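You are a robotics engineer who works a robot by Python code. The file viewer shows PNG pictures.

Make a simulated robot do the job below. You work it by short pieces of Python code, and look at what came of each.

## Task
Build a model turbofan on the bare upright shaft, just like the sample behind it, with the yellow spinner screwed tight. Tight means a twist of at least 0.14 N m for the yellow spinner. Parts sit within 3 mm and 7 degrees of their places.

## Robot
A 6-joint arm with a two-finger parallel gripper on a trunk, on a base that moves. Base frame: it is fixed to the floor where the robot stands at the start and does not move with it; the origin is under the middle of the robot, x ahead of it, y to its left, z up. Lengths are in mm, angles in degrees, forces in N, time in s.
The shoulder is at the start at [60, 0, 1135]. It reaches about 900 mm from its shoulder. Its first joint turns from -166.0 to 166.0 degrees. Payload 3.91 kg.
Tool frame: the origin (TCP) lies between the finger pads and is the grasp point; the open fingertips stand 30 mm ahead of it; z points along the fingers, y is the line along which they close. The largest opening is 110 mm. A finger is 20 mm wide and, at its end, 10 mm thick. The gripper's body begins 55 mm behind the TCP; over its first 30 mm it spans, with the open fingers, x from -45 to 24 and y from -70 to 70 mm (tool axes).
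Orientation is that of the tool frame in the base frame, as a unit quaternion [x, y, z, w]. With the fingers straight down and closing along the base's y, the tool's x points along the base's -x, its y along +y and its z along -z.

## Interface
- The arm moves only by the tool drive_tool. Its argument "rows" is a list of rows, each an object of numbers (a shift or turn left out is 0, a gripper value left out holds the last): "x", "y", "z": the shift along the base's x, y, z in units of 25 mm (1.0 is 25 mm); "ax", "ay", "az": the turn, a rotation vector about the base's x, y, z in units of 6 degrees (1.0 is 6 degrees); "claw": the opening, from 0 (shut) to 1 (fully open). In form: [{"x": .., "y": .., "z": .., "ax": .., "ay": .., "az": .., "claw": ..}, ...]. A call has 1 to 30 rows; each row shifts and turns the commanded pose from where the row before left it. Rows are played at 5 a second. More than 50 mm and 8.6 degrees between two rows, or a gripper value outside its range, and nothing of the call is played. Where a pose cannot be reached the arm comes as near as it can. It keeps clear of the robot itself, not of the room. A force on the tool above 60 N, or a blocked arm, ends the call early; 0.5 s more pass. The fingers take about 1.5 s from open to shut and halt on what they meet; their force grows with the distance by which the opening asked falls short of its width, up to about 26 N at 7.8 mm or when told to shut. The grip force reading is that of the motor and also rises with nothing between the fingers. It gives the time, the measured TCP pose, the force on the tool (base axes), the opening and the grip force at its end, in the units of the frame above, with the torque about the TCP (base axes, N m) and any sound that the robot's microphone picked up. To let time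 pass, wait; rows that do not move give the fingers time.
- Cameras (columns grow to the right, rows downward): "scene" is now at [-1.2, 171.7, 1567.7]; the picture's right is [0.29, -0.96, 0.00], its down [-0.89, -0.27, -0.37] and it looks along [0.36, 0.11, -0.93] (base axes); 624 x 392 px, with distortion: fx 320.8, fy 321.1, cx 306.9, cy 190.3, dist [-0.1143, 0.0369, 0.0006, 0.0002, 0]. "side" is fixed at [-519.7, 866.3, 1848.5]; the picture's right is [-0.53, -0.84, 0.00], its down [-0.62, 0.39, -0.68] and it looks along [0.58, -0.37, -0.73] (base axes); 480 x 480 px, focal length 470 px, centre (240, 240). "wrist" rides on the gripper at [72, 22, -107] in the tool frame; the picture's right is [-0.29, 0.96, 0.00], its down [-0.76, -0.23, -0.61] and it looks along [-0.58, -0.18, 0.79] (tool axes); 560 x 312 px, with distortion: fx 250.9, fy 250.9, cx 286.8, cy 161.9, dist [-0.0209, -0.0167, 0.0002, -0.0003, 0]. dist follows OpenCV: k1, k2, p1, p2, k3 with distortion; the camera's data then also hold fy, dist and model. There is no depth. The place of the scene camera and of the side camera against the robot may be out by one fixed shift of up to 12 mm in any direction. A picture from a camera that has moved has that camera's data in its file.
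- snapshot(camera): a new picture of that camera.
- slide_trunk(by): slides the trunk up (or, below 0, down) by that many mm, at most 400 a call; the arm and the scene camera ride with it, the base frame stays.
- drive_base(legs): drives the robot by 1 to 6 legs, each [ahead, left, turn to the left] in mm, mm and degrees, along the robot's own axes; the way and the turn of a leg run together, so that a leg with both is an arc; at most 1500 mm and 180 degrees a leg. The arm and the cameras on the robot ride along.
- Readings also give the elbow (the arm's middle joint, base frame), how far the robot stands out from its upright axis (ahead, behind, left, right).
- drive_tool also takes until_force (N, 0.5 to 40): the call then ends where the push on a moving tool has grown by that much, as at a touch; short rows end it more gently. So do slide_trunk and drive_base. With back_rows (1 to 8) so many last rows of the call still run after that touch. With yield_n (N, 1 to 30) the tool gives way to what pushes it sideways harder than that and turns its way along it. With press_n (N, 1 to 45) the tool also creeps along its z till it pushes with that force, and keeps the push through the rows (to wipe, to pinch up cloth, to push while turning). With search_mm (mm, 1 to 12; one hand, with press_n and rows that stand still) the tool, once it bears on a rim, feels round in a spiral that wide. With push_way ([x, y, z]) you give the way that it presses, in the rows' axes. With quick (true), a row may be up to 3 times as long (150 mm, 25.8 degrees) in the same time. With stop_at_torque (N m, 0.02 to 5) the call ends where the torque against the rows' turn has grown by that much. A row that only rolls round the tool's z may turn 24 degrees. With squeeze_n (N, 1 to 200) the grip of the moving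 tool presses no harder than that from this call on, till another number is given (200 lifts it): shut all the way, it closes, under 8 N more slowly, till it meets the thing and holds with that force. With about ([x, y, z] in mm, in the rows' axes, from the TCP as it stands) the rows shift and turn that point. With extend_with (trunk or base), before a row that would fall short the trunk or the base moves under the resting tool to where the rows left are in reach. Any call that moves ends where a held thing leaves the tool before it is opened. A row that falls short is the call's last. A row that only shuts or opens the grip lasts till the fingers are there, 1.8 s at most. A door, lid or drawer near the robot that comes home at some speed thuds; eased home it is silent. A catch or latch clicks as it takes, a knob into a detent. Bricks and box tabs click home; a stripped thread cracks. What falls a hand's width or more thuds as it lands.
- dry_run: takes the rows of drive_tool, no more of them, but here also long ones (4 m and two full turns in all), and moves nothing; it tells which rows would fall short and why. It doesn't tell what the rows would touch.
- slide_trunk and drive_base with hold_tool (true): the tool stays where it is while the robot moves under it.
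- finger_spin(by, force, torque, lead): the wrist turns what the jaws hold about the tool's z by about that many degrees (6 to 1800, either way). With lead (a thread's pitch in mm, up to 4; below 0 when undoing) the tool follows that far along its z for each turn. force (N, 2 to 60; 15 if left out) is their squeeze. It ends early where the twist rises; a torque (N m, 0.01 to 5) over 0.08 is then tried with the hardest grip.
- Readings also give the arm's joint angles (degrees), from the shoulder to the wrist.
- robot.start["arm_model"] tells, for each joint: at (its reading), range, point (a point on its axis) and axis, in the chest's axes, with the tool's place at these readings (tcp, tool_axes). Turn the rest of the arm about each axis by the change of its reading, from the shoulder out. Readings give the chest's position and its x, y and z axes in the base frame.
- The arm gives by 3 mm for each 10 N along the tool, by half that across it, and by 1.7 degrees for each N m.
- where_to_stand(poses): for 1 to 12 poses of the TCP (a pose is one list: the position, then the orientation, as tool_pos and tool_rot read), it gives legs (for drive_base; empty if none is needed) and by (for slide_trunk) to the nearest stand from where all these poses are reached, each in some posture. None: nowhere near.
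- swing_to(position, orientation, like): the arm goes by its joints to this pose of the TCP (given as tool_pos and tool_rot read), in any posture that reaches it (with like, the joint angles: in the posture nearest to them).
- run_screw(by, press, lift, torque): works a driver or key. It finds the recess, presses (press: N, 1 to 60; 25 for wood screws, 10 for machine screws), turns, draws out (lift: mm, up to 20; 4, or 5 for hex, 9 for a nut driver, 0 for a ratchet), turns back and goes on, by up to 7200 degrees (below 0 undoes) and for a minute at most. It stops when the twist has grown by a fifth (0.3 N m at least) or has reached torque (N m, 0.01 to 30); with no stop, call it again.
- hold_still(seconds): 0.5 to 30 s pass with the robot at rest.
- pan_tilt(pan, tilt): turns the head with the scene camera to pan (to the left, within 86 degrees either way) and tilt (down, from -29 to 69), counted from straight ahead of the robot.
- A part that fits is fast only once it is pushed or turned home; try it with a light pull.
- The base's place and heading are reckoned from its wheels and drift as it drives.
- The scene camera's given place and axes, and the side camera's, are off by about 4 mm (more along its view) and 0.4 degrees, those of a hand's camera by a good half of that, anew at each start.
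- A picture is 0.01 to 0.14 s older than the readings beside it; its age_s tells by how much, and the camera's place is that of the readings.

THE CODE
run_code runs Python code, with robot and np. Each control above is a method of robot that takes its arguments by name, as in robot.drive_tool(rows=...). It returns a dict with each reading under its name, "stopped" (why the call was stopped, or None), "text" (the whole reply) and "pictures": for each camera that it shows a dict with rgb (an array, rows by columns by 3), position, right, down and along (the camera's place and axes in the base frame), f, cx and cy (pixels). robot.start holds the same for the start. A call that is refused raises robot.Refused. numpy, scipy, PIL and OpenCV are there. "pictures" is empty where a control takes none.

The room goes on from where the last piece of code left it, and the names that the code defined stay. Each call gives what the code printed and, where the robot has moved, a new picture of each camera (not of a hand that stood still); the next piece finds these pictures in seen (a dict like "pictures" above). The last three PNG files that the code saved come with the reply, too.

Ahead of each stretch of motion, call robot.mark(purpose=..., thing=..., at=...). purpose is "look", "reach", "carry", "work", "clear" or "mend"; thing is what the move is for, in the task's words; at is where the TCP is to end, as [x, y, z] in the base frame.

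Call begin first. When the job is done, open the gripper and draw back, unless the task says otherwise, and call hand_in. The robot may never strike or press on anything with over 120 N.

Request:
begin()

```text
The code runs in /workdir/runs/start0.
clock: 0.0
tool_pos: [166.8, 279.4, 1215.1]
tool_rot: [0.001, 1.0, -0.001, 0.0]
ft_force: [-0.4, 0.2, 0.3]
torque: [-0.02, 0.02, -0.03]
opening: 110.1
grasp_force: 0.0
joint angles: [-69.1, 0.1, 0.0, 98.2, 0.0, 81.8, 69.1]
elbow: [52.1, -30.3, 1498.2]
trunk travel left (down, up): [-575.0, 15.0]
robot x, y, heading: [-1.0, -1.6, 0.2]
stands out: [296.0, 296.0, 350.0, 296.0]
chest position: [-0.3, 0.4, 1134.3]
chest axes: [[1.0, 0.0, 0.0001], [0.0, 1.0, -0.0008], [-0.0001, 0.0008, 1.0]]
head pan, tilt: [16.6, 68.2]
at 0 s; pictures: scene, wrist, side
```

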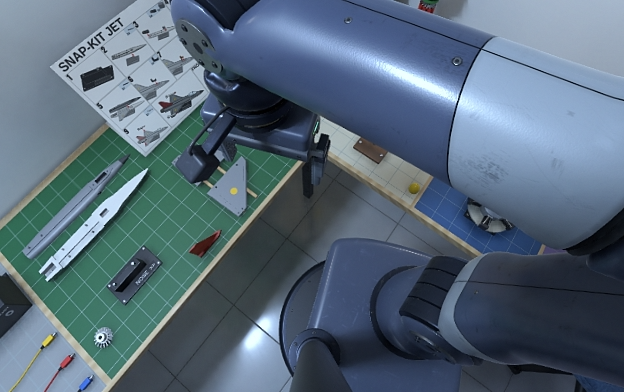

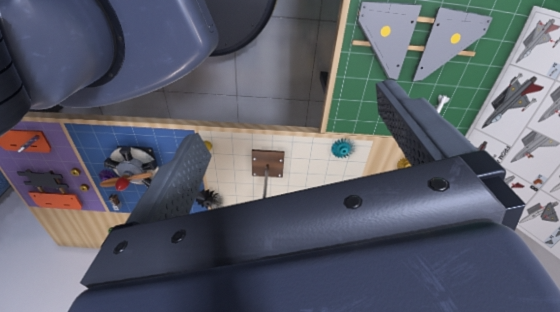

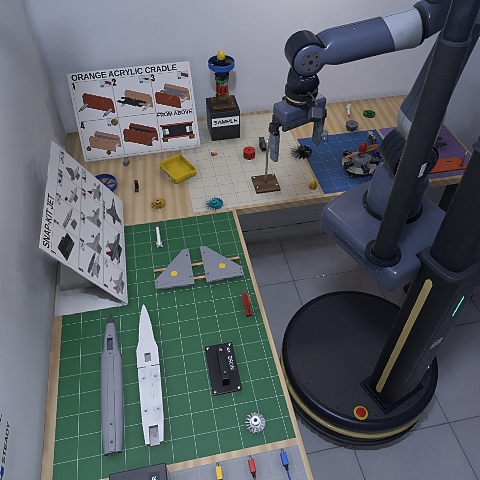

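```python
import cv2, json
from PIL import Image
s=robot.start
for k,v in s.items():
    if k not in('pictures','text'): print(k,v)
for c,p in s['pictures'].items():
    print(c,{k:v for k,v in p.items() if k!='rgb'})
def save(img,name,sc=1,box=None):
    if box: img=img[box[1]:box[3],box[0]:box[2]]
    Image.fromarray(cv2.resize(np.ascontiguousarray(img),None,fx=sc,fy=sc,interpolation=cv2.INTER_CUBIC)).save(name)
save(s['pictures']['side']['rgb'],'a.png',5,(130,30,400,240))
save(s['pictures']['wrist']['rgb'],'b.png',3)
save(s['pictures']['scene']['rgb'],'c.png',2)
print([m for m in dir(robot) if not m.startswith('_')])
```

```text
stopped None
clock 0.0
tool_pos [166.8, 279.4, 1215.1]
tool_rot [0.001, 1.0, -0.001, 0.0]
ft_force [-0.4, 0.2, 0.3]
torque [-0.02, 0.02, -0.03]
opening 110.1
grasp_force 0.0
joint angles [-69.1, 0.1, 0.0, 98.2, 0.0, 81.8, 69.1]
elbow [52.1, -30.3, 1498.2]
trunk travel left (down, up) [-575.0, 15.0]
robot x, y, heading [-1.0, -1.6, 0.2]
stands out [296.0, 296.0, 350.0, 296.0]
chest position [-0.3, 0.4, 1134.3]
chest axes [[1.0, 0.0, 0.0001], [0.0, 1.0, -0.0008], [-0.0001, 0.0008, 1.0]]
head pan, tilt [16.6, 68.2]
arm_model {'at': [-69.08, 0.08, 0.0, 98.19, 0.02, 81.79, 69.13], 'range': [[-164.0, 164.0], [-84.0, 118.0], [0.0, 0.0], [2.0, 152.0], [-164.0, 164.0], [-115.0, 115.0], [-172.0, 172.0]], 'point': [[60.1, -0.8, -165.5], [60.2, -0.9, 0.2], [60.2, -0.9, 109.4], [49.7, -28.8, 364.2], [86.1, 66.6, 319.1], [166.9, 277.8, 286.4], [166.8, 277.8, 216.4]], 'axis': [[-0.0001, 0.0008, -1.0], [-0.9341, 0.3571, 0.0004], [0.0, 0.0, 0.0], [-0.9341, 0.3571, 0.0004], [0.3534, 0.9245, -0.1431], [-0.934, 0.3572, 0.0008], [-0.0009, -0.0001, -1.0]], 'slides': [False, False, False, False, False, False, False], 'tcp': [166.7, 277.8, 81.4], 'tool_axes': [[-1.0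, 0.001, 0.0009], [0.001, 1.0, -0.0001], [-0.0009, -0.0001, -1.0]]}
scene {'position': array([-1.2000e+00,  1.7170e+02,  1.5677e+03]), 'right': array([ 2.853e-01, -9.584e-01,  8.000e-04]), 'down': array([-0.8897, -0.2652, -0.3715]), 'along': array([ 0.3563,  0.1053, -0.9284]), 'f': 320.8, 'cx': 306.9, 'cy': 190.3, 'fy': 321.1, 'dist': array([-0.1143,  0.0369,  0.0006,  0.0002,  0.    ]), 'model': 'radial', 'age_s': 0.049}
wrist {'position': array([  94.4,  302.1, 1322.9]), 'right': array([ 0.2909,  0.9568, -0.0019]), 'down': array([ 0.7609, -0.2302,  0.6066]), 'along': array([ 0.5799, -0.1778, -0.795 ]), 'f': 250.9, 'cx': 286.8, 'cy': 161.9, 'fy': 250.9, 'dist': array([-0.0209, -0.0167,  0.0002, -0.0003,  0.    ]), 'model': 'radial', 'age_s': 0.04}
side {'position': array([-519.7,  866.3, 1848.5]), 'right': array([-0.5349, -0.8449,  0.    ]), 'down': array([-0.6168,  0.3905, -0.6834]), 'along': array([ 0.5775, -0.3655, -0.73  ]), 'f': 470.3, 'cx': 240.0, 'cy': 240.0, 'age_s': 0.026}
['Refused', 'start']
at 0 s; pictures: a.png, b.png, c.png
```

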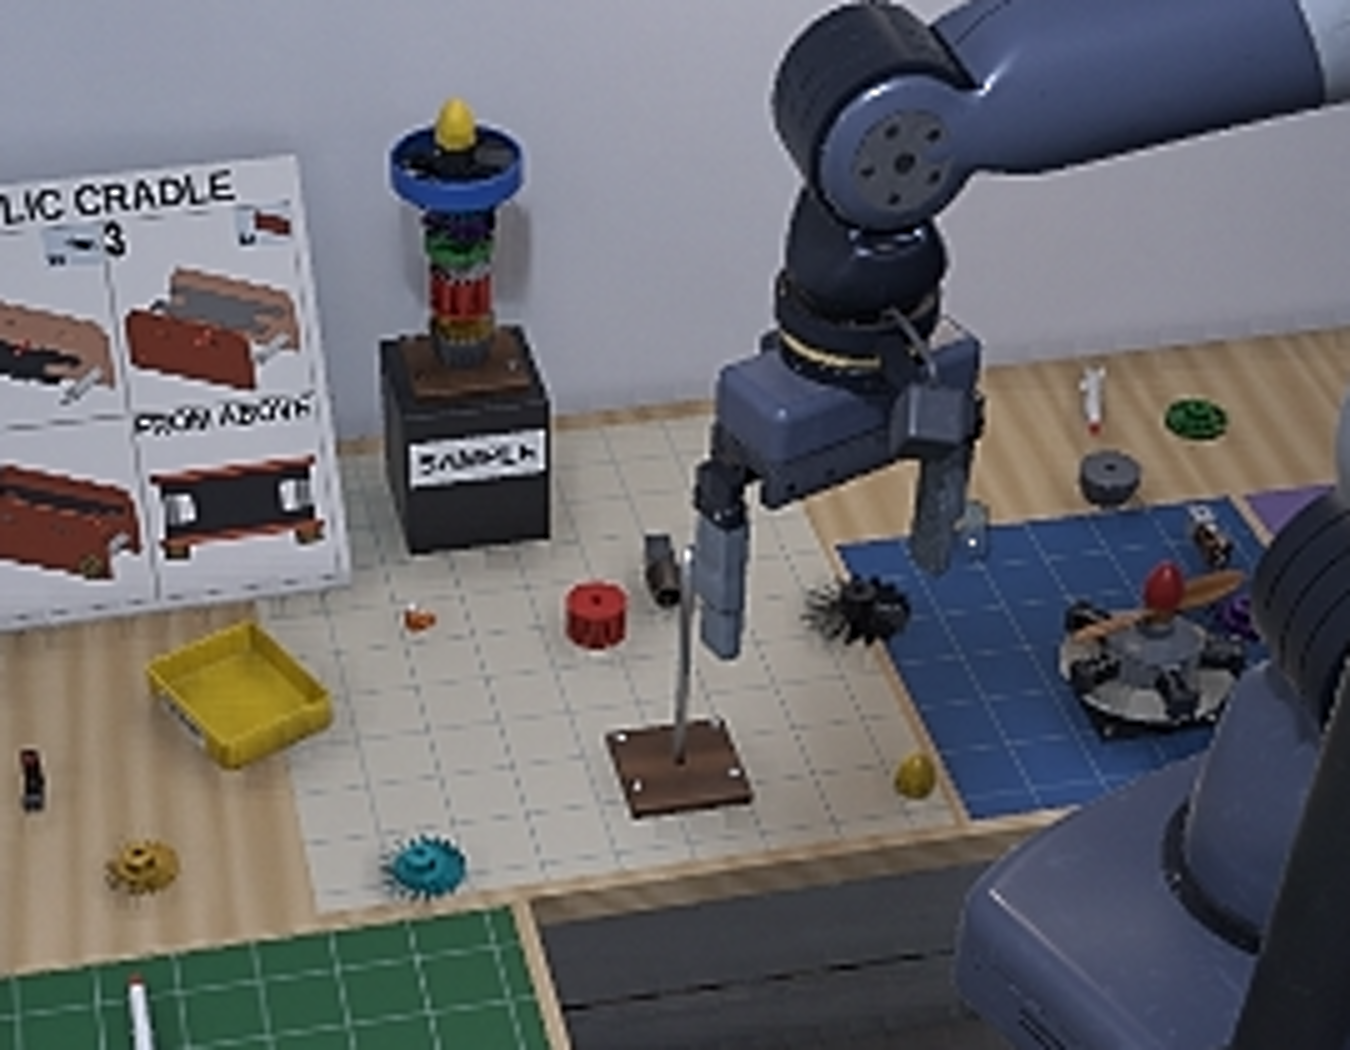

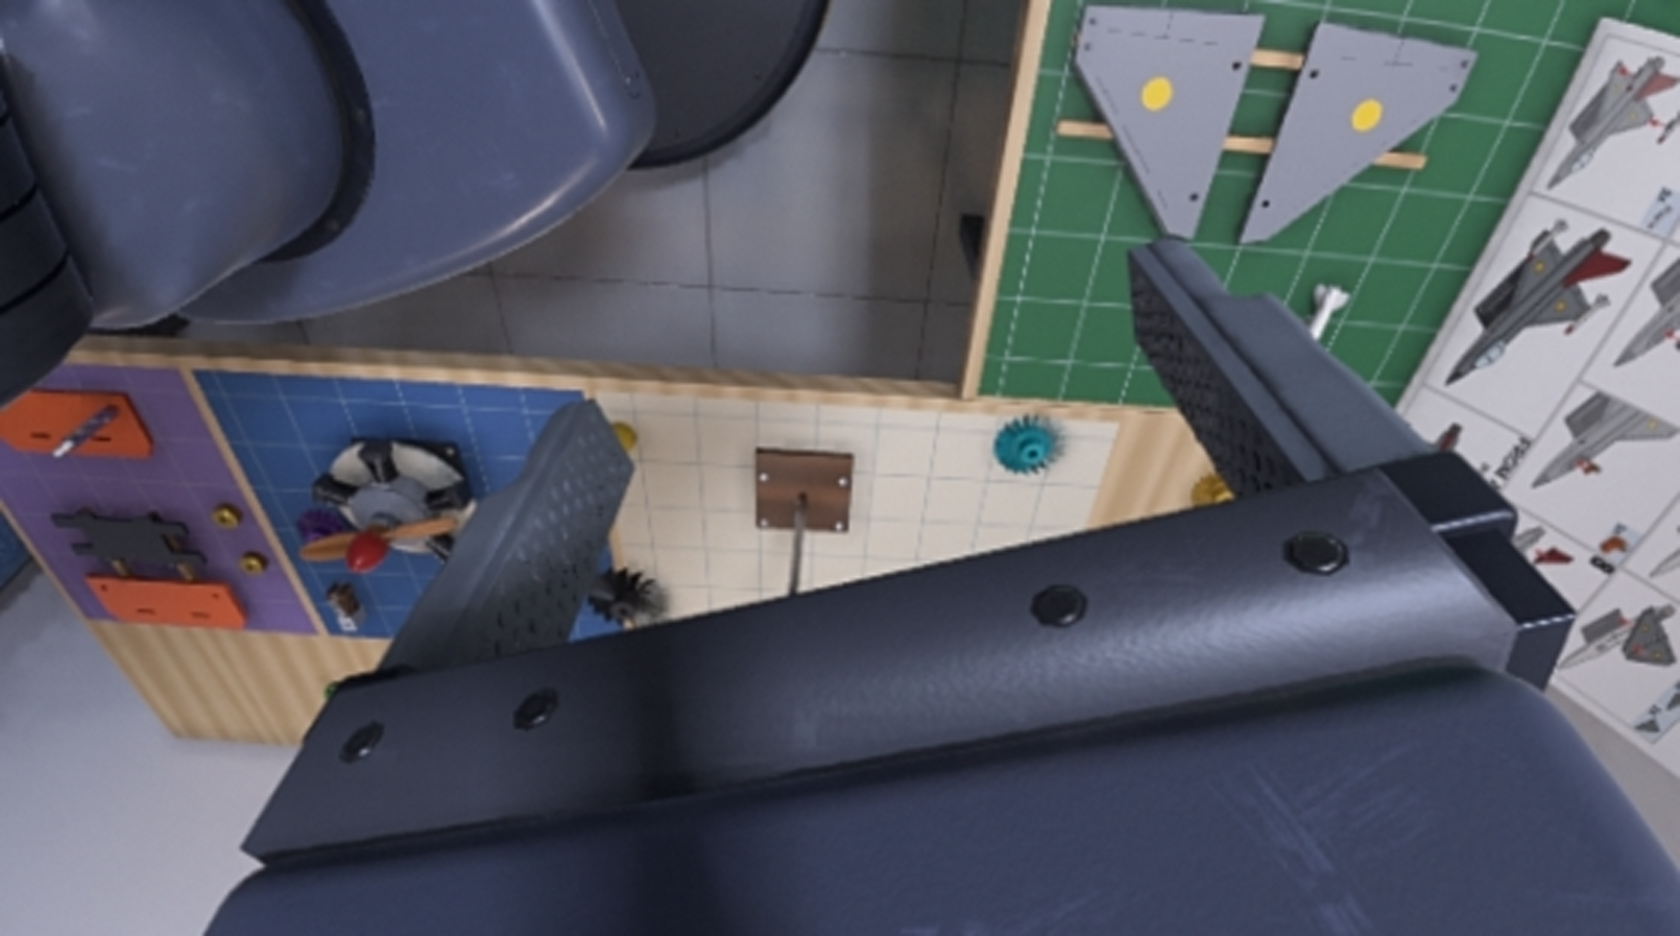

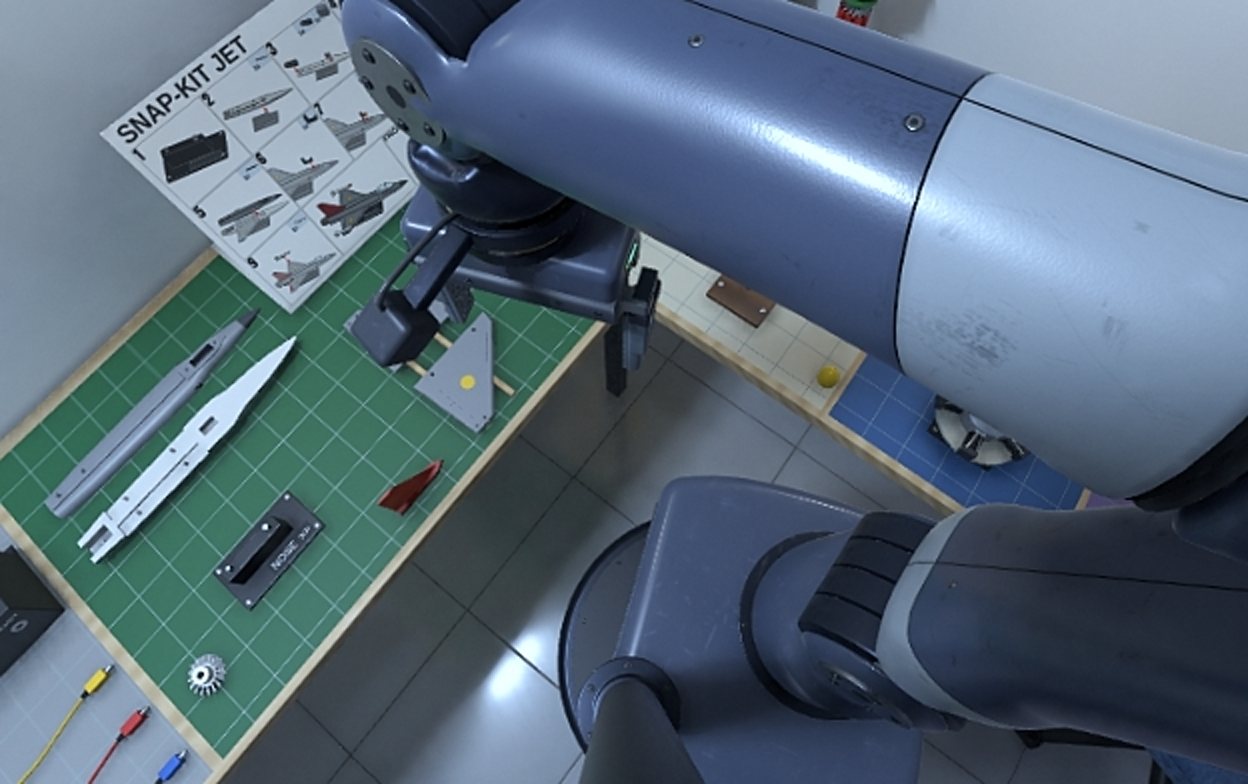

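```python
from scipy.spatial.transform import Rotation as R
def snap(c,n=1):
    ps=[robot.snapshot(camera=c)['pictures'][c] for _ in range(n)]
    p=dict(ps[-1]); p['rgb']=np.mean([q['rgb'].astype(float) for q in ps],0).round().astype(np.uint8)
    return p
def K(p): return np.array([[p['f'],0,p['cx']],[0,p.get('fy',p['f']),p['cy']],[0,0,1.]])
def ray(p,u,v):
    d=np.array(p.get('dist',np.zeros(5)),float)
    x,y=cv2.undistortPointsIter(np.array([[[u,v]]],float),K(p),d,None,None,(3,100,1e-9)).ravel()
    r=x*np.array(p['right'])+y*np.array(p['down'])+np.array(p['along'])
    return np.array(p['position'],float),r/np.linalg.norm(r)
def onz(p,u,v,z):
    o,r=ray(p,u,v); return o+r*(z-o[2])/r[2]
def proj(p,X):
    X=np.atleast_2d(np.array(X,float))-p['position']
    C=np.stack([X@p['right'],X@p['down'],X@p['along']],1)
    return cv2.projectPoints(C,np.zeros(3),np.zeros(3),K(p),np.array(p.get('dist',np.zeros(5)),float))[0].reshape(-1,2)
def tri(*obs):
    A=np.zeros((3,3));b=np.zeros(3);rs=[]
    for p,u,v in obs:
        o,r=ray(p,u,v);M=np.eye(3)-np.outer(r,r);A+=M;b+=M@o;rs.append((o,M))
    X=np.linalg.solve(A,b)
    return X.round(1),[round(float(np.linalg.norm(M@(X-o))),1) for o,M in rs]
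r=robot.snapshot(camera='side'); print(r['text'])
S0=snap('side',8);W0=snap('wrist',8);C0=snap('scene',8)
save(S0['rgb'],'a.png',12,(190,40,260,145))
save(S0['rgb'],'b.png',3)
print('shaft base',tri((S0,130+680/5,30+760/5),(W0,802/3,497/3)))
print('teal',tri((S0,130+425/5,30+856/5),(W0,1031/3,454/3)))
print('spinner',tri((S0,130+915/5,30+777/5),(C0,828/2,376/2),(W0,620/3,437/3)))
print('wing dot',tri((S0,222,266),(C0,467/2,382/2),(W0,1157/3,94/3)))
print(robot.snapshot(camera='side')['text'])
```

```text
taken
shaft base (array([448.2, 147.1, 841.1]), [4.8, 4.8])
teal (array([467.9, 332.9, 830. ]), [4.2, 4.2])
spinner (array([377.3,  -0. , 803.8]), [9.0, 7.0, 11.6])
wing dot (array([233.7, 444.9, 813.7]), [5.9, 8.7, 7.5])
taken
at 0 s; pictures: a.png, b.png
```

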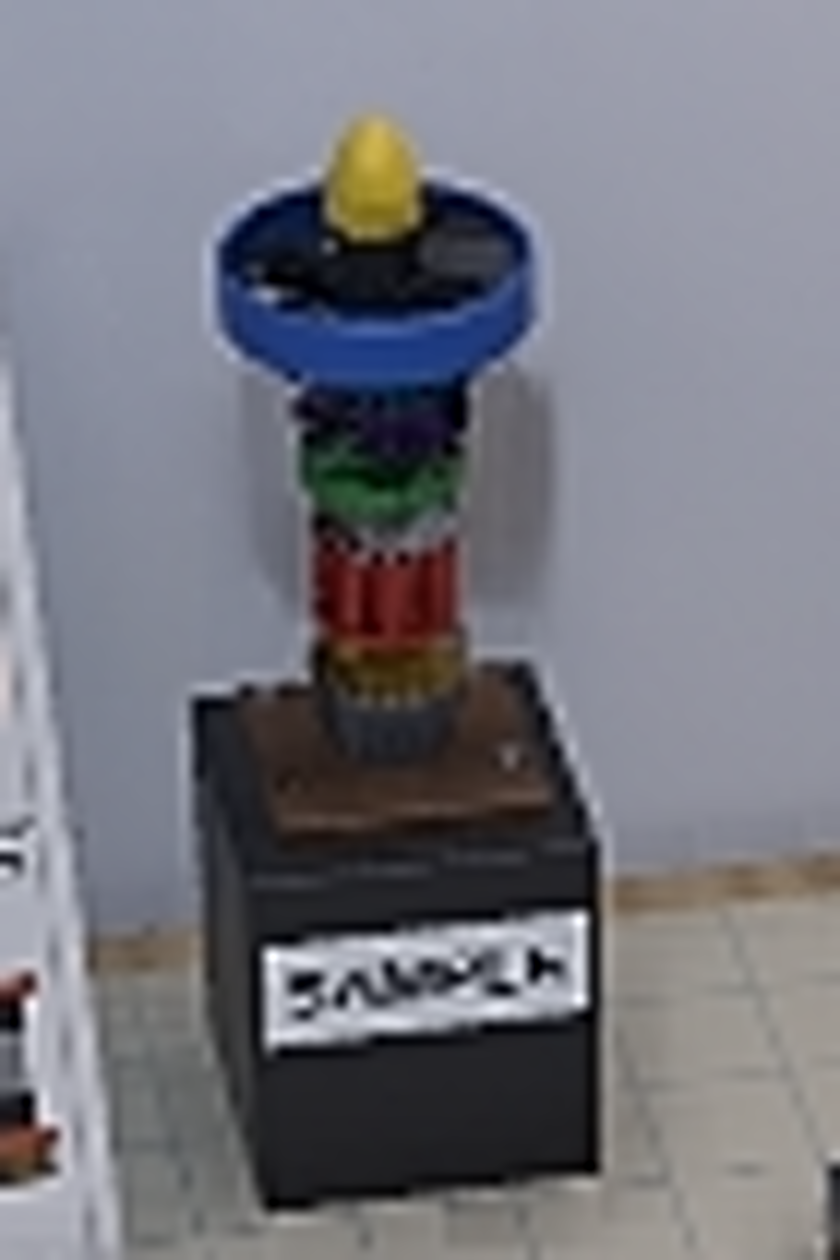

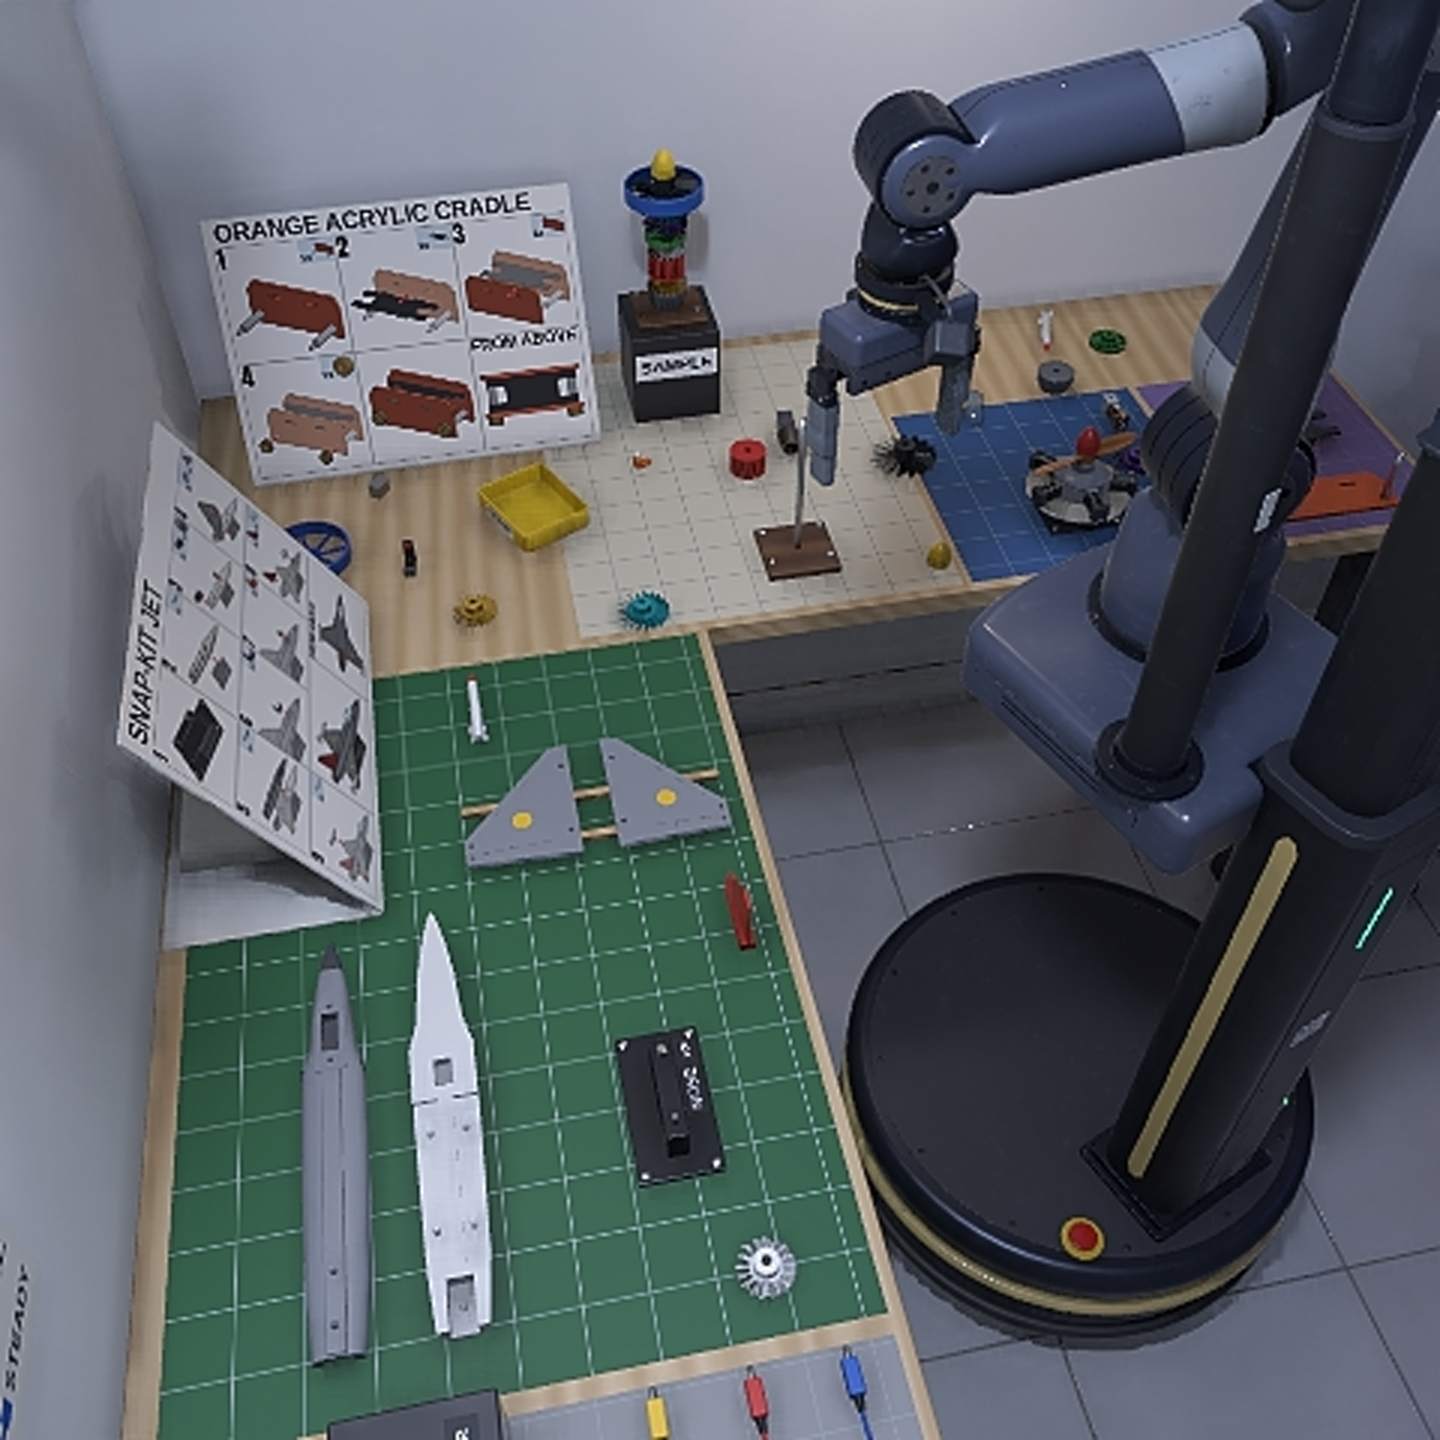

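```python
pts={'grey':(1055,377,20),'green':(1107,342,5),'purple':(1132,460,8),'fan':(908,455,12),'spinner':(938,555,12),'red':(747,459,15),'teal':(646,610,8),'gold':(476,610,8),'blue':(318,546,12),'silver':(766,1267,8),'shaft':(797,546,10),'sampleboxL':(637,421,0),'sampleboxR':(719,412,0),'corner':(703,630,0),'edgeR':(1024,585,0),'edgeB':(935,1430,0),'jetcardA':(382,912,0),'jetcardB':(368,605,0),'cardA':(254,487,0),'cardB':(601,440,0),'radial':(1085,505,0)}
for k,(u,v,h) in pts.items(): print(k,onz(S0,u/3-.33,v/3-.33,815+h).round(0))
print(tri((S0,766/3-.33,1262/3-.33),(C0,204/2-.25,677/2-.25)))
print(tri((S0,665/3-.33,268/3-.33),(C0,853/2-.25,16/2-.25)))
print(tri((S0,1088/3-.33,440/3-.33),(W0,367/3-.33,552/3-.33)))
def ortho(p,z,x0,x1,y0,y1,res=1):
    xs=np.arange(x1,x0,-res);ys=np.arange(y1,y0,-res)
    X,Y=np.meshgrid(xs,ys,indexing='ij');P=np.stack([X.ravel(),Y.ravel(),np.full(X.size,z)],1).astype(float)
    D=P-p['position'];C=np.stack([D@p['right'],D@p['down'],D@p['along']],1)
    x=C[:,0]/C[:,2];y=C[:,1]/C[:,2];r2=x*x+y*y
    k1,k2,p1,p2,k3=p.get('dist',np.zeros(5));g=1+k1*r2+k2*r2*r2
    xd=x*g+2*p1*x*y+p2*(r2+2*x*x);yd=y*g+p1*(r2+2*y*y)+2*p2*x*y
    u=p['f']*xd+p['cx'];v=p.get('fy',p['f'])*yd+p['cy'];bad=(C[:,2]<=0)|(r2>2.3);u[bad]=-10
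    return cv2.remap(p['rgb'],u.reshape(X.shape).astype(np.float32),v.reshape(X.shape).astype(np.float32),cv2.INTER_CUBIC)
for n,p in zip('abc',(S0,W0,C0)): save(ortho(p,815,-400,1000,-700,1000,1.5),n+'.png')
```

```text
grey [ 562. -322.  835.]
green [ 604. -454.  820.]
purple [ 391. -296.  823.]
fan [539. -70. 827.]
spinner [373.  15. 827.]
red [632. 100. 830.]
teal [473. 334. 823.]
gold [570. 488. 823.]
blue [758. 593. 827.]
silver [-188.  617.  823.]
shaft [472. 138. 825.]
sampleboxL [789. 162. 815.]
sampleboxR [751.  65. 815.]
corner [421. 294. 815.]
edgeR [293. -43. 815.]
edgeB [-340.  580.  815.]
jetcardA [262. 729. 815.]
jetcardB [649. 581. 815.]
cardA [916. 614. 815.]
cardB [778. 220. 815.]
radial [ 363. -197.  815.]
(array([-184.7,  607.4,  805.1]), [6.6, 6.6])
(array([853.9,  77.1, 966.3]), [1.6, 1.6])
(array([ 327.3, -130.5,  947.3]), [6.3, 6.3])
at 0 s; pictures: a.png, b.png, c.png
```

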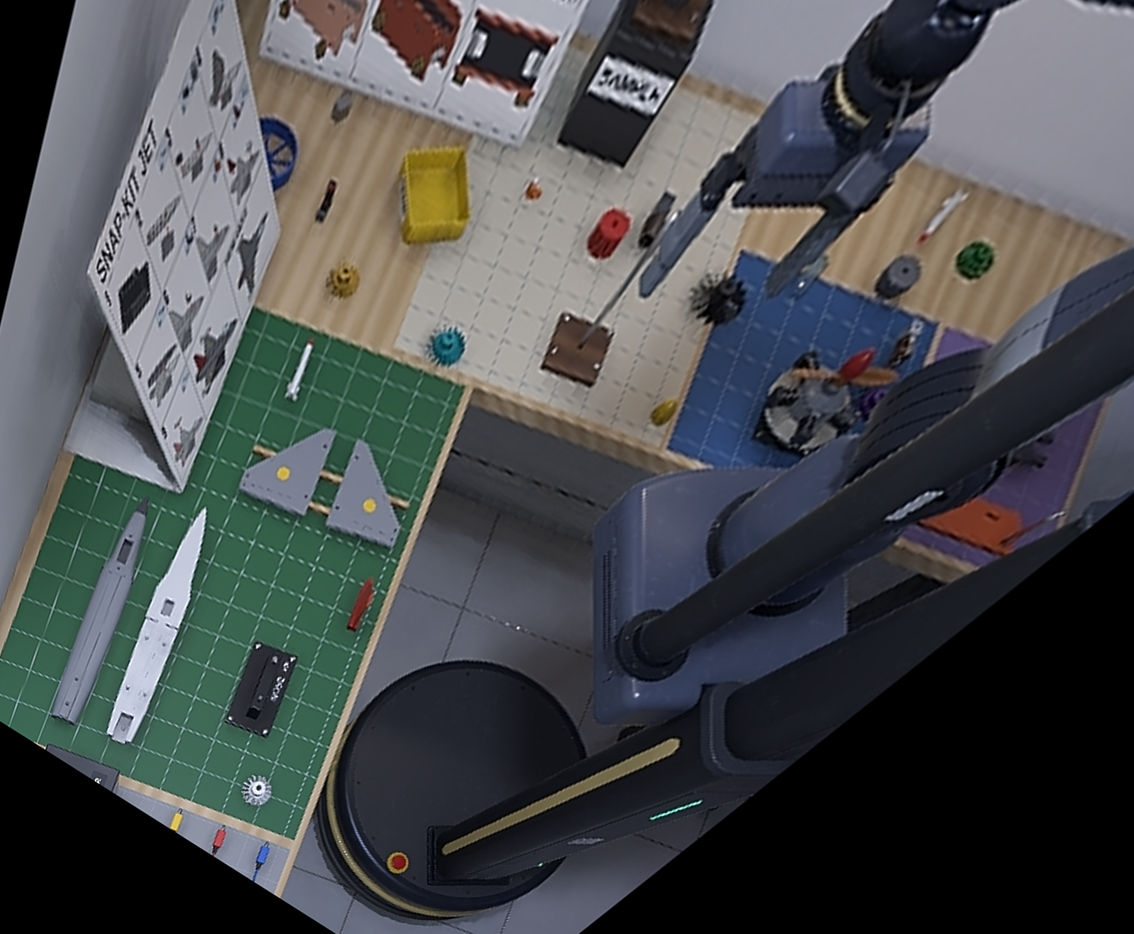

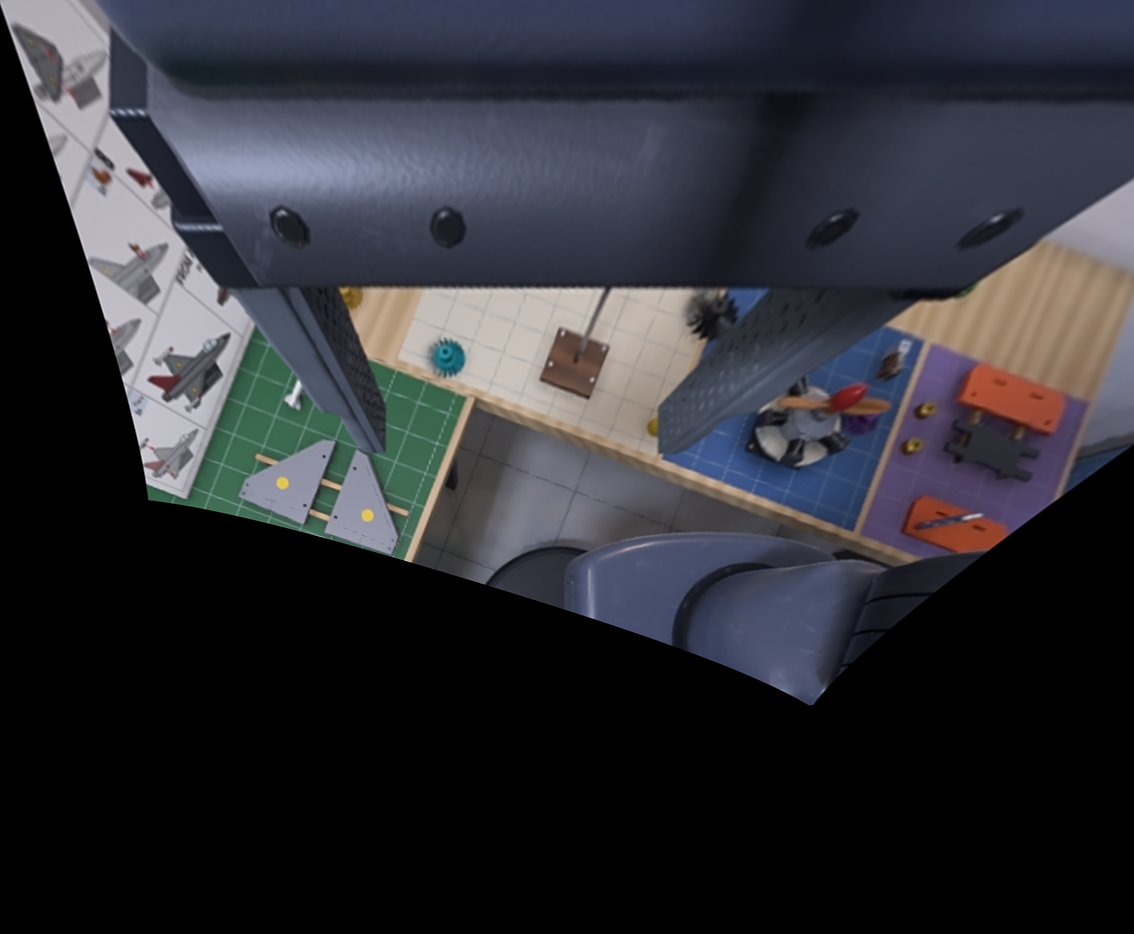

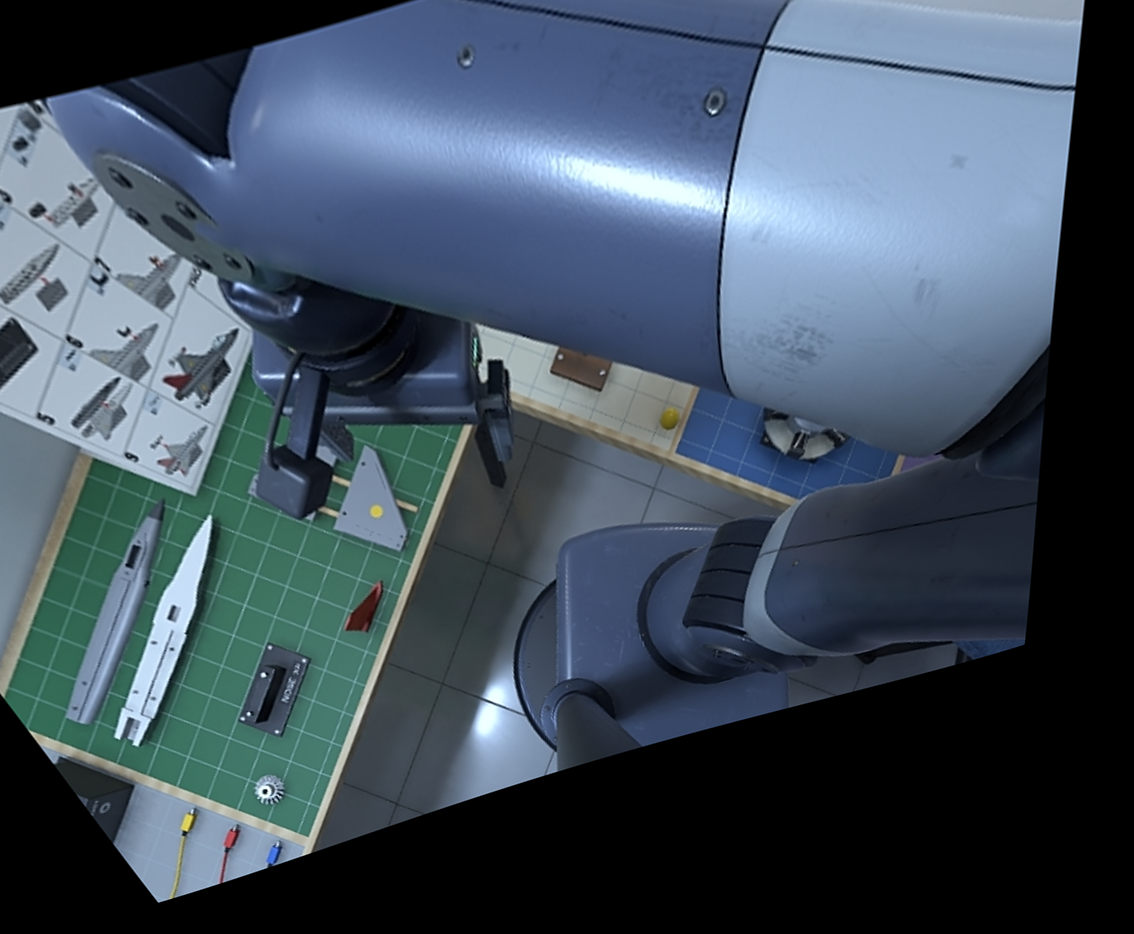

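```python
from scipy.optimize import least_squares
from scipy.interpolate import PchipInterpolator
AM=robot.start['arm_model']; last=robot.start
def Rt(h,t):
    h=np.radians(h);t=np.radians(t)
    z=np.array([np.sin(t)*np.cos(h),np.sin(t)*np.sin(h),-np.cos(t)]);x=np.array([np.cos(t)*np.cos(h),np.cos(t)*np.sin(h),np.sin(t)])
    return R.from_matrix(np.stack([x,np.cross(z,x),z],1))
def fk(q,chest=None,ax=None):
    chest=np.array(last['chest position'] if chest is None else chest);A=np.array(last['chest axes'] if ax is None else ax).T
    Rm=np.eye(3);t=np.zeros(3);js=[]
    for i in range(7):
        a=np.array(AM['axis'][i]);p=np.array(AM['point'][i]);js.append(A@(Rm@p+t)+chest)
        if not a.any(): continue
        Ri=R.from_rotvec(a/np.linalg.norm(a)*np.radians(q[i]-AM['at'][i])).as_matrix()
        t=Rm@(p-Ri@p)+t;Rm=Rm@Ri
    return A@(Rm@AM['tcp']+t)+chest,R.from_matrix(A@Rm@np.array(AM['tool_axes']).T),js
IDX=[0,1,3,4,5,6]
def ik(P,Rr,q0=None,chest=None,ax=None):
    q0=np.array(last['joint angles'] if q0 is None else q0,float);rg=np.array(AM['range'])[IDX]
    def f(x):
        q=np.zeros(7);q[IDX]=x;p,r,_=fk(q,chest,ax);return np.r_[p-P,200*(r*Rr.inv()).as_rotvec()]
    s=least_squares(f,np.clip(q0[IDX],rg[:,0]+.1,rg[:,1]-.1),bounds=(rg[:,0],rg[:,1]));q=np.zeros(7);q[IDX]=s.x
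    return q.round(1),round(float(np.linalg.norm(s.fun)),1)
def cur(): return np.array(last['tool_pos'],float),R.from_quat(last['tool_rot'])
def ht(Rr):
    M=Rr.as_matrix();y=M[:,1];h=np.degrees(np.arctan2(y[0],-y[1]));d=np.array([np.cos(np.radians(h)),np.sin(np.radians(h)),0])
    return h,np.degrees(np.arctan2(M[:,2]@d,-M[2,2]))
def plan(wps,v=42,w=7.5,claw=None):
    """wps: (x,y,z,heading,tilt); one flowing path through them"""
    P0,R0=cur();h0,t0=ht(R0);h0+=360*round((wps[0][3]-h0)/360)
    W=np.array([[*P0,h0,t0]]+[list(x) for x in wps],float);E=(R0*Rt(h0,t0).inv()).as_rotvec()
    cost=lambda D:np.maximum(np.linalg.norm(D[:,:3],axis=1)/v,np.linalg.norm(D[:,3:],axis=1)/w)
    s=np.r_[0,np.cumsum(cost(np.diff(W,axis=0))+1e-6)];f=PchipInterpolator(s,W)
    ss=np.linspace(0,s[-1],600);L=np.r_[0,np.cumsum(cost(np.diff(f(ss),axis=0))+1e-9)]
    n=1
    while True:
        pr=np.minimum(1,np.minimum(np.arange(1,n+1)/2.5,np.arange(n,0,-1)/3.))
        if pr.sum()>=L[-1]: break
        n+=1
    u=np.cumsum(pr)/pr.sum();Q=f(np.interp(u*L[-1],L,ss));rows=[];Pp,Rp=P0,R0
    for q,uu in zip(Q,u):
        Rn=R.from_rotvec(E*(1-uu))*Rt(q[3],q[4]);d=(q[:3]-Pp)/25;a=np.degrees((Rn*Rp.inv()).as_rotvec())/6
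        row=dict(zip(('x','y','z','ax','ay','az'),map(float,np.r_[d,a])))
        if claw is not None: row['claw']=claw/110
        rows.append(row);Pp,Rp=q[:3],Rn
    return rows,Q
def rep(r):
    global last
    last={**last,**r}
    print('t',r['clock'],'pos',r['tool_pos'],'ht',np.round(ht(R.from_quat(r['tool_rot'])),1),'F',r['ft_force'],'T',r['torque'],'open',r['opening'],r['grasp_force'],'stop',r['stopped'],'q',r['joint angles'])
    ex={k:v for k,v in r.items() if k not in robot.start}
    if ex: print(ex)
    return r
def go(wps,v=42,w=7.5,claw=None,**kw):
    rows,Q=plan(wps,v,w,claw)
    for i in range(0,len(rows),30):
        r=rep(robot.drive_tool(rows=rows[i:i+30],**kw))
        if r['stopped']: print(r['text']);break
    return r
def check(wps,v=42,w=7.5,step=3):
    rows,Q=plan(wps,v,w);q=None;print(len(rows),'rows')
    for i,x in enumerate(Q):
        q,e=ik(x[:3],Rt(x[3],x[4]),q)
        if i%step==0 or i==len(Q)-1 or e>1: print(x.round(0),q,e)
    print(robot.dry_run(rows=rows[:30])['text'])
WV={}
def wshot(name,n=4):
    p=snap('wrist',n);p['P'],p['R']=cur();WV[name]=p;return p
W0['P'],W0['R']=cur();WV['start']=W0
np.set_printoptions(suppress=True,linewidth=160)
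check([(440,160,1110,115,30)])
check([(440,160,1110,115,30),(520,-120,1080,80,42),(535,-355,940,57,45)])
for h in (60,80,108): print(h,ik([472,138,860],Rt(h,45)),ik([472,138,1050],Rt(h,45)))
```

```text
12 rows
[ 178.  275. 1211.  177.    1.] [-66.1   0.6   0.   98.5   1.1  81.3  68.6] 0.0
[ 253.  242. 1182.  160.    9.] [-45.9   5.4   0.   99.4   8.8  79.   64.4] 0.0
[ 333.  207. 1151.  140.   18.] [-27.3  14.2   0.   96.9  17.2  76.9  61.8] 0.0
[ 413.  172. 1120.  121.   27.] [-13.   24.6   0.   91.6  26.6  74.7  62. ] 0.0
[ 440.  160. 1110.  115.   30.] [-9.1 28.1  0.  89.5 30.  73.8 62.6] 0.0
every row is in reach
26 rows
[ 179.  279. 1210.  177.    1.] [-66.    1.4   0.   97.9   1.2  81.2  68.5] 0.0
[ 266.  267. 1177.  159.   10.] [-46.6  10.1   0.   95.5   9.7  78.5  65.1] 0.0
[ 352.  232. 1144.  140.   20.] [-28.6  19.2   0.   92.4  18.7  76.4  63.2] 0.0
[ 426.  176. 1115.  120.   28.] [-12.7  26.7   0.   89.8  27.8  74.4  62.6] 0.0
[ 477.   81. 1099.  101.   35.] [ 4.4 31.7  0.  88.2 35.2 74.4 60. ] 0.0
[ 507.  -36. 1091.   89.   40.] [20.5 37.5  0.  82.3 38.1 78.5 56.7] 0.0
[ 523. -154. 1071.   76.   43.] [33.8 45.5  0.  73.4 40.  81.2 56.2] 0.0
[ 532. -260. 1015.   65.   44.] [43.4 57.6  0.  62.2 42.1 80.9 56.3] 0.0
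[ 535. -345.  949.   58.   45.] [49.6 70.8  0.  48.1 43.1 81.  57.8] 0.0
[ 535. -355.  940.   57.   45.] [50.2 72.6  0.  45.9 43.1 81.2 58.1] 0.0
every row is in reach
60 (array([ -2.2,  60.5,   0. , 108. , 110.8,  39.8,  15.4]), 0.0) (array([ -2.2,  28. ,   0. , 111.5,  73.9,  38.5,  62. ]), 0.0)
80 (array([ 0.6, 61.9,  0. , 99.3, 80.3, 45.1, 26.8]), 0.0) (array([  0.6,  33. ,   0. , 102.5,  59.4,  54.1,  58.4]), 0.0)
108 (array([-0.1, 65.5,  0. , 85.2, 51.5, 59.3, 32.8]), 0.0) (array([-0.1, 40.7,  0. , 88.3, 44.4, 74. , 50.3]), 0.0)
at 0 s; pictures: scene, wrist, side
```

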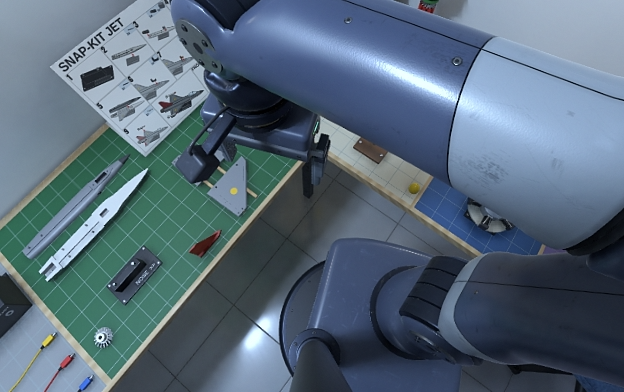

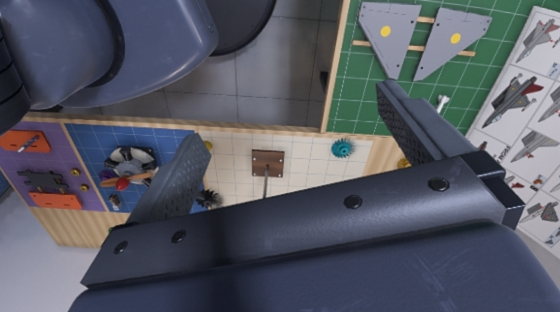

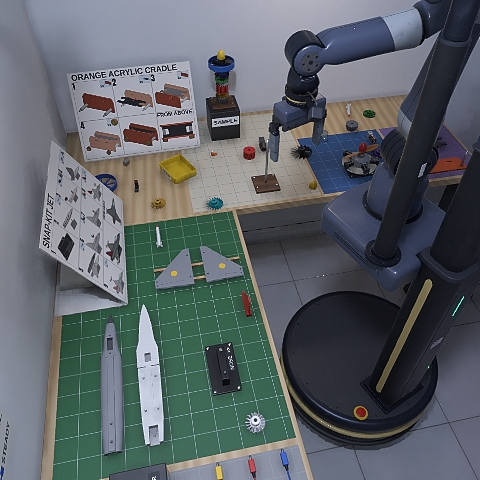

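```python
zs=np.arange(900,1100.);uv=proj(S0,[[472,138,z] for z in zs]);zt=zs[np.argmin(abs(uv[:,1]-139.8))];print('shaft top',zt)
assert zt<1030
robot.mark(purpose='reach',thing='grey exhaust cone',at=[562,-322,845])
go([(465,85,1095,102,40)],claw=85)
p=wshot('s1');save(p['rgb'],'a.png',3)
```

```text
shaft top 993.0
t 3.9 pos [464.6, 85.9, 1095.4] ht [102.1  40.1] F [0.3, 0.9, -0.9] T [0.0, 0.0, -0.02] open 85.1 0.0 stop None q [5.8, 32.0, 0.0, 90.9, 39.4, 75.6, 55.4]
{"joints allow a turn about the tool's z of": [110.0, -220.0]}
at 4 s; pictures: scene, wrist, side, a.png
```

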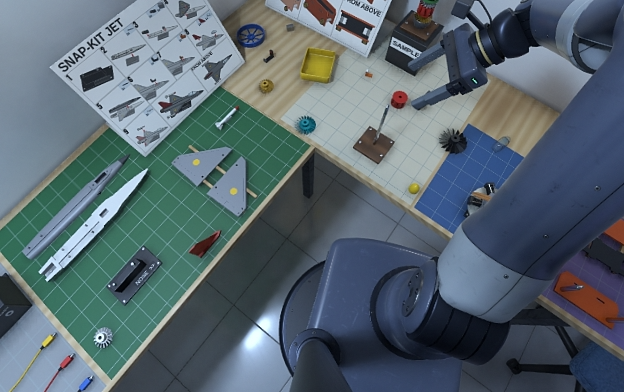

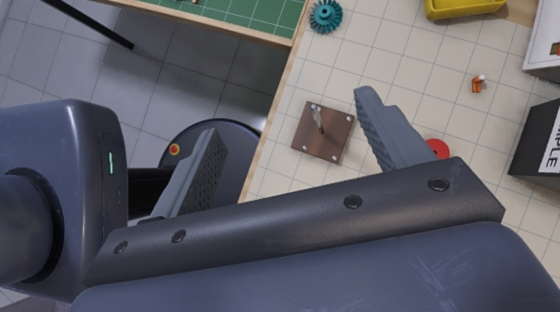

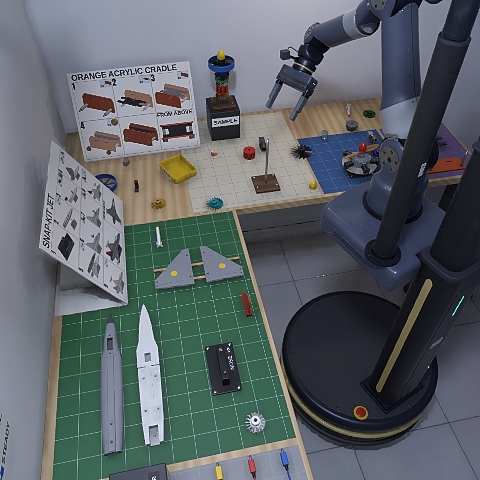

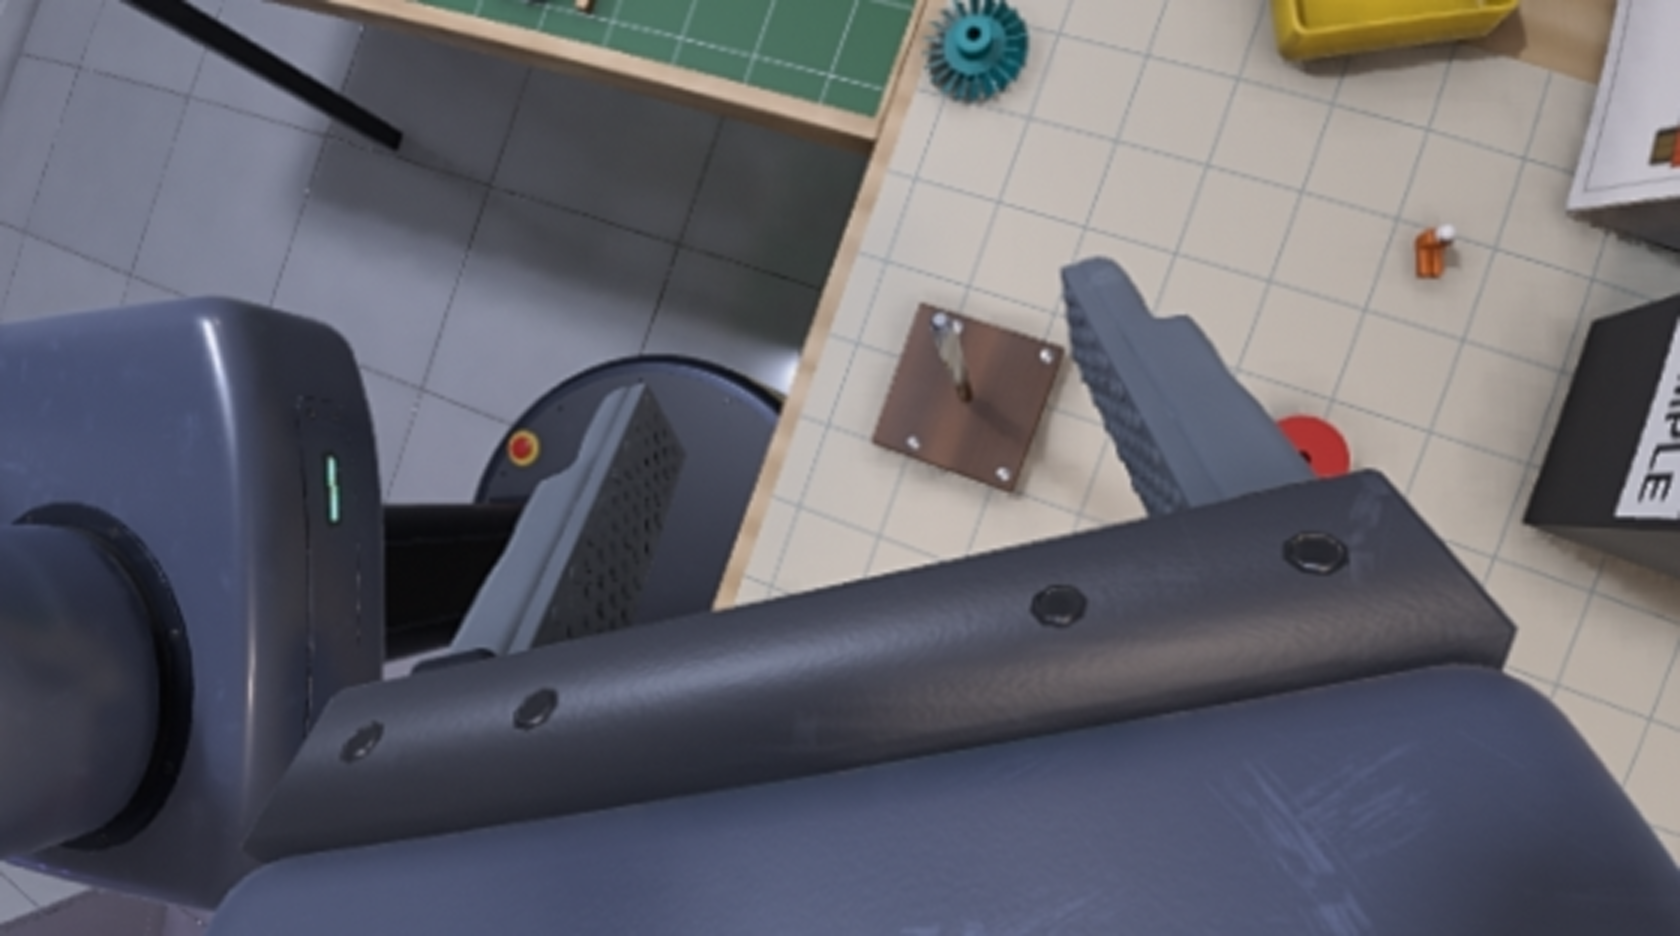

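```python
C1=snap('scene',6);S1=snap('side',6)
robot.mark(purpose='look',thing='sample turbofan',at=list(cur()[0]))
rep(robot.pan_tilt(pan=-2,tilt=46))
C2=snap('scene',10)
def zoom(p,u,v,hw=30,sc=10,marks=(),hh=None):
    hh=hh or hw;u0=int(round(u))-hw;v0=int(round(v))-hh
    M=np.array([[sc,0,-u0*sc],[0,sc,-v0*sc]],float)
    im=cv2.warpAffine(p['rgb'],M,(2*hw*sc,2*hh*sc),flags=cv2.INTER_CUBIC)
    st=10 if hw<=60 else 20
    for a in range(-(-u0//st)*st,u0+2*hw,st): cv2.line(im,((a-u0)*sc,0),((a-u0)*sc,8),(255,0,255));cv2.putText(im,str(a),((a-u0)*sc+2,18),0,.4,(255,0,255))
    for a in range(-(-v0//st)*st,v0+2*hh,st): cv2.line(im,(0,(a-v0)*sc),(8,(a-v0)*sc),(255,0,255));cv2.putText(im,str(a),(10,(a-v0)*sc+4),0,.4,(255,0,255))
    for m in marks: cv2.circle(im,(int(round((m[0]-u0)*sc)),int(round((m[1]-v0)*sc))),1,(0,255,0),-1)
    print('zoom origin',u0,v0,'scale',sc)
    return im
u,v=proj(C2,[820,95,1020])[0]
save(zoom(C2,u,v,35,11,hh=55),'a.png')
save(np.hstack([zoom(W0,267,165,30,11),zoom(WV['s1'],322,130,30,11)]),'b.png')
save(C2['rgb'],'c.png',2.5)
```

```text
t 5.1 pos [464.7, 85.9, 1095.3] ht [102.1  40.1] F [0.4, 0.1, 0.5] T [-0.03, -0.05, 0.0] open 85.1 0.0 stop None q [5.8, 32.0, 0.0, 90.9, 39.4, 75.6, 55.4]
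zoom origin 281 80 scale 11
zoom origin 237 135 scale 11
zoom origin 292 100 scale 11
at 5 s; pictures: scene, wrist, side, a.png, b.png, c.png
```

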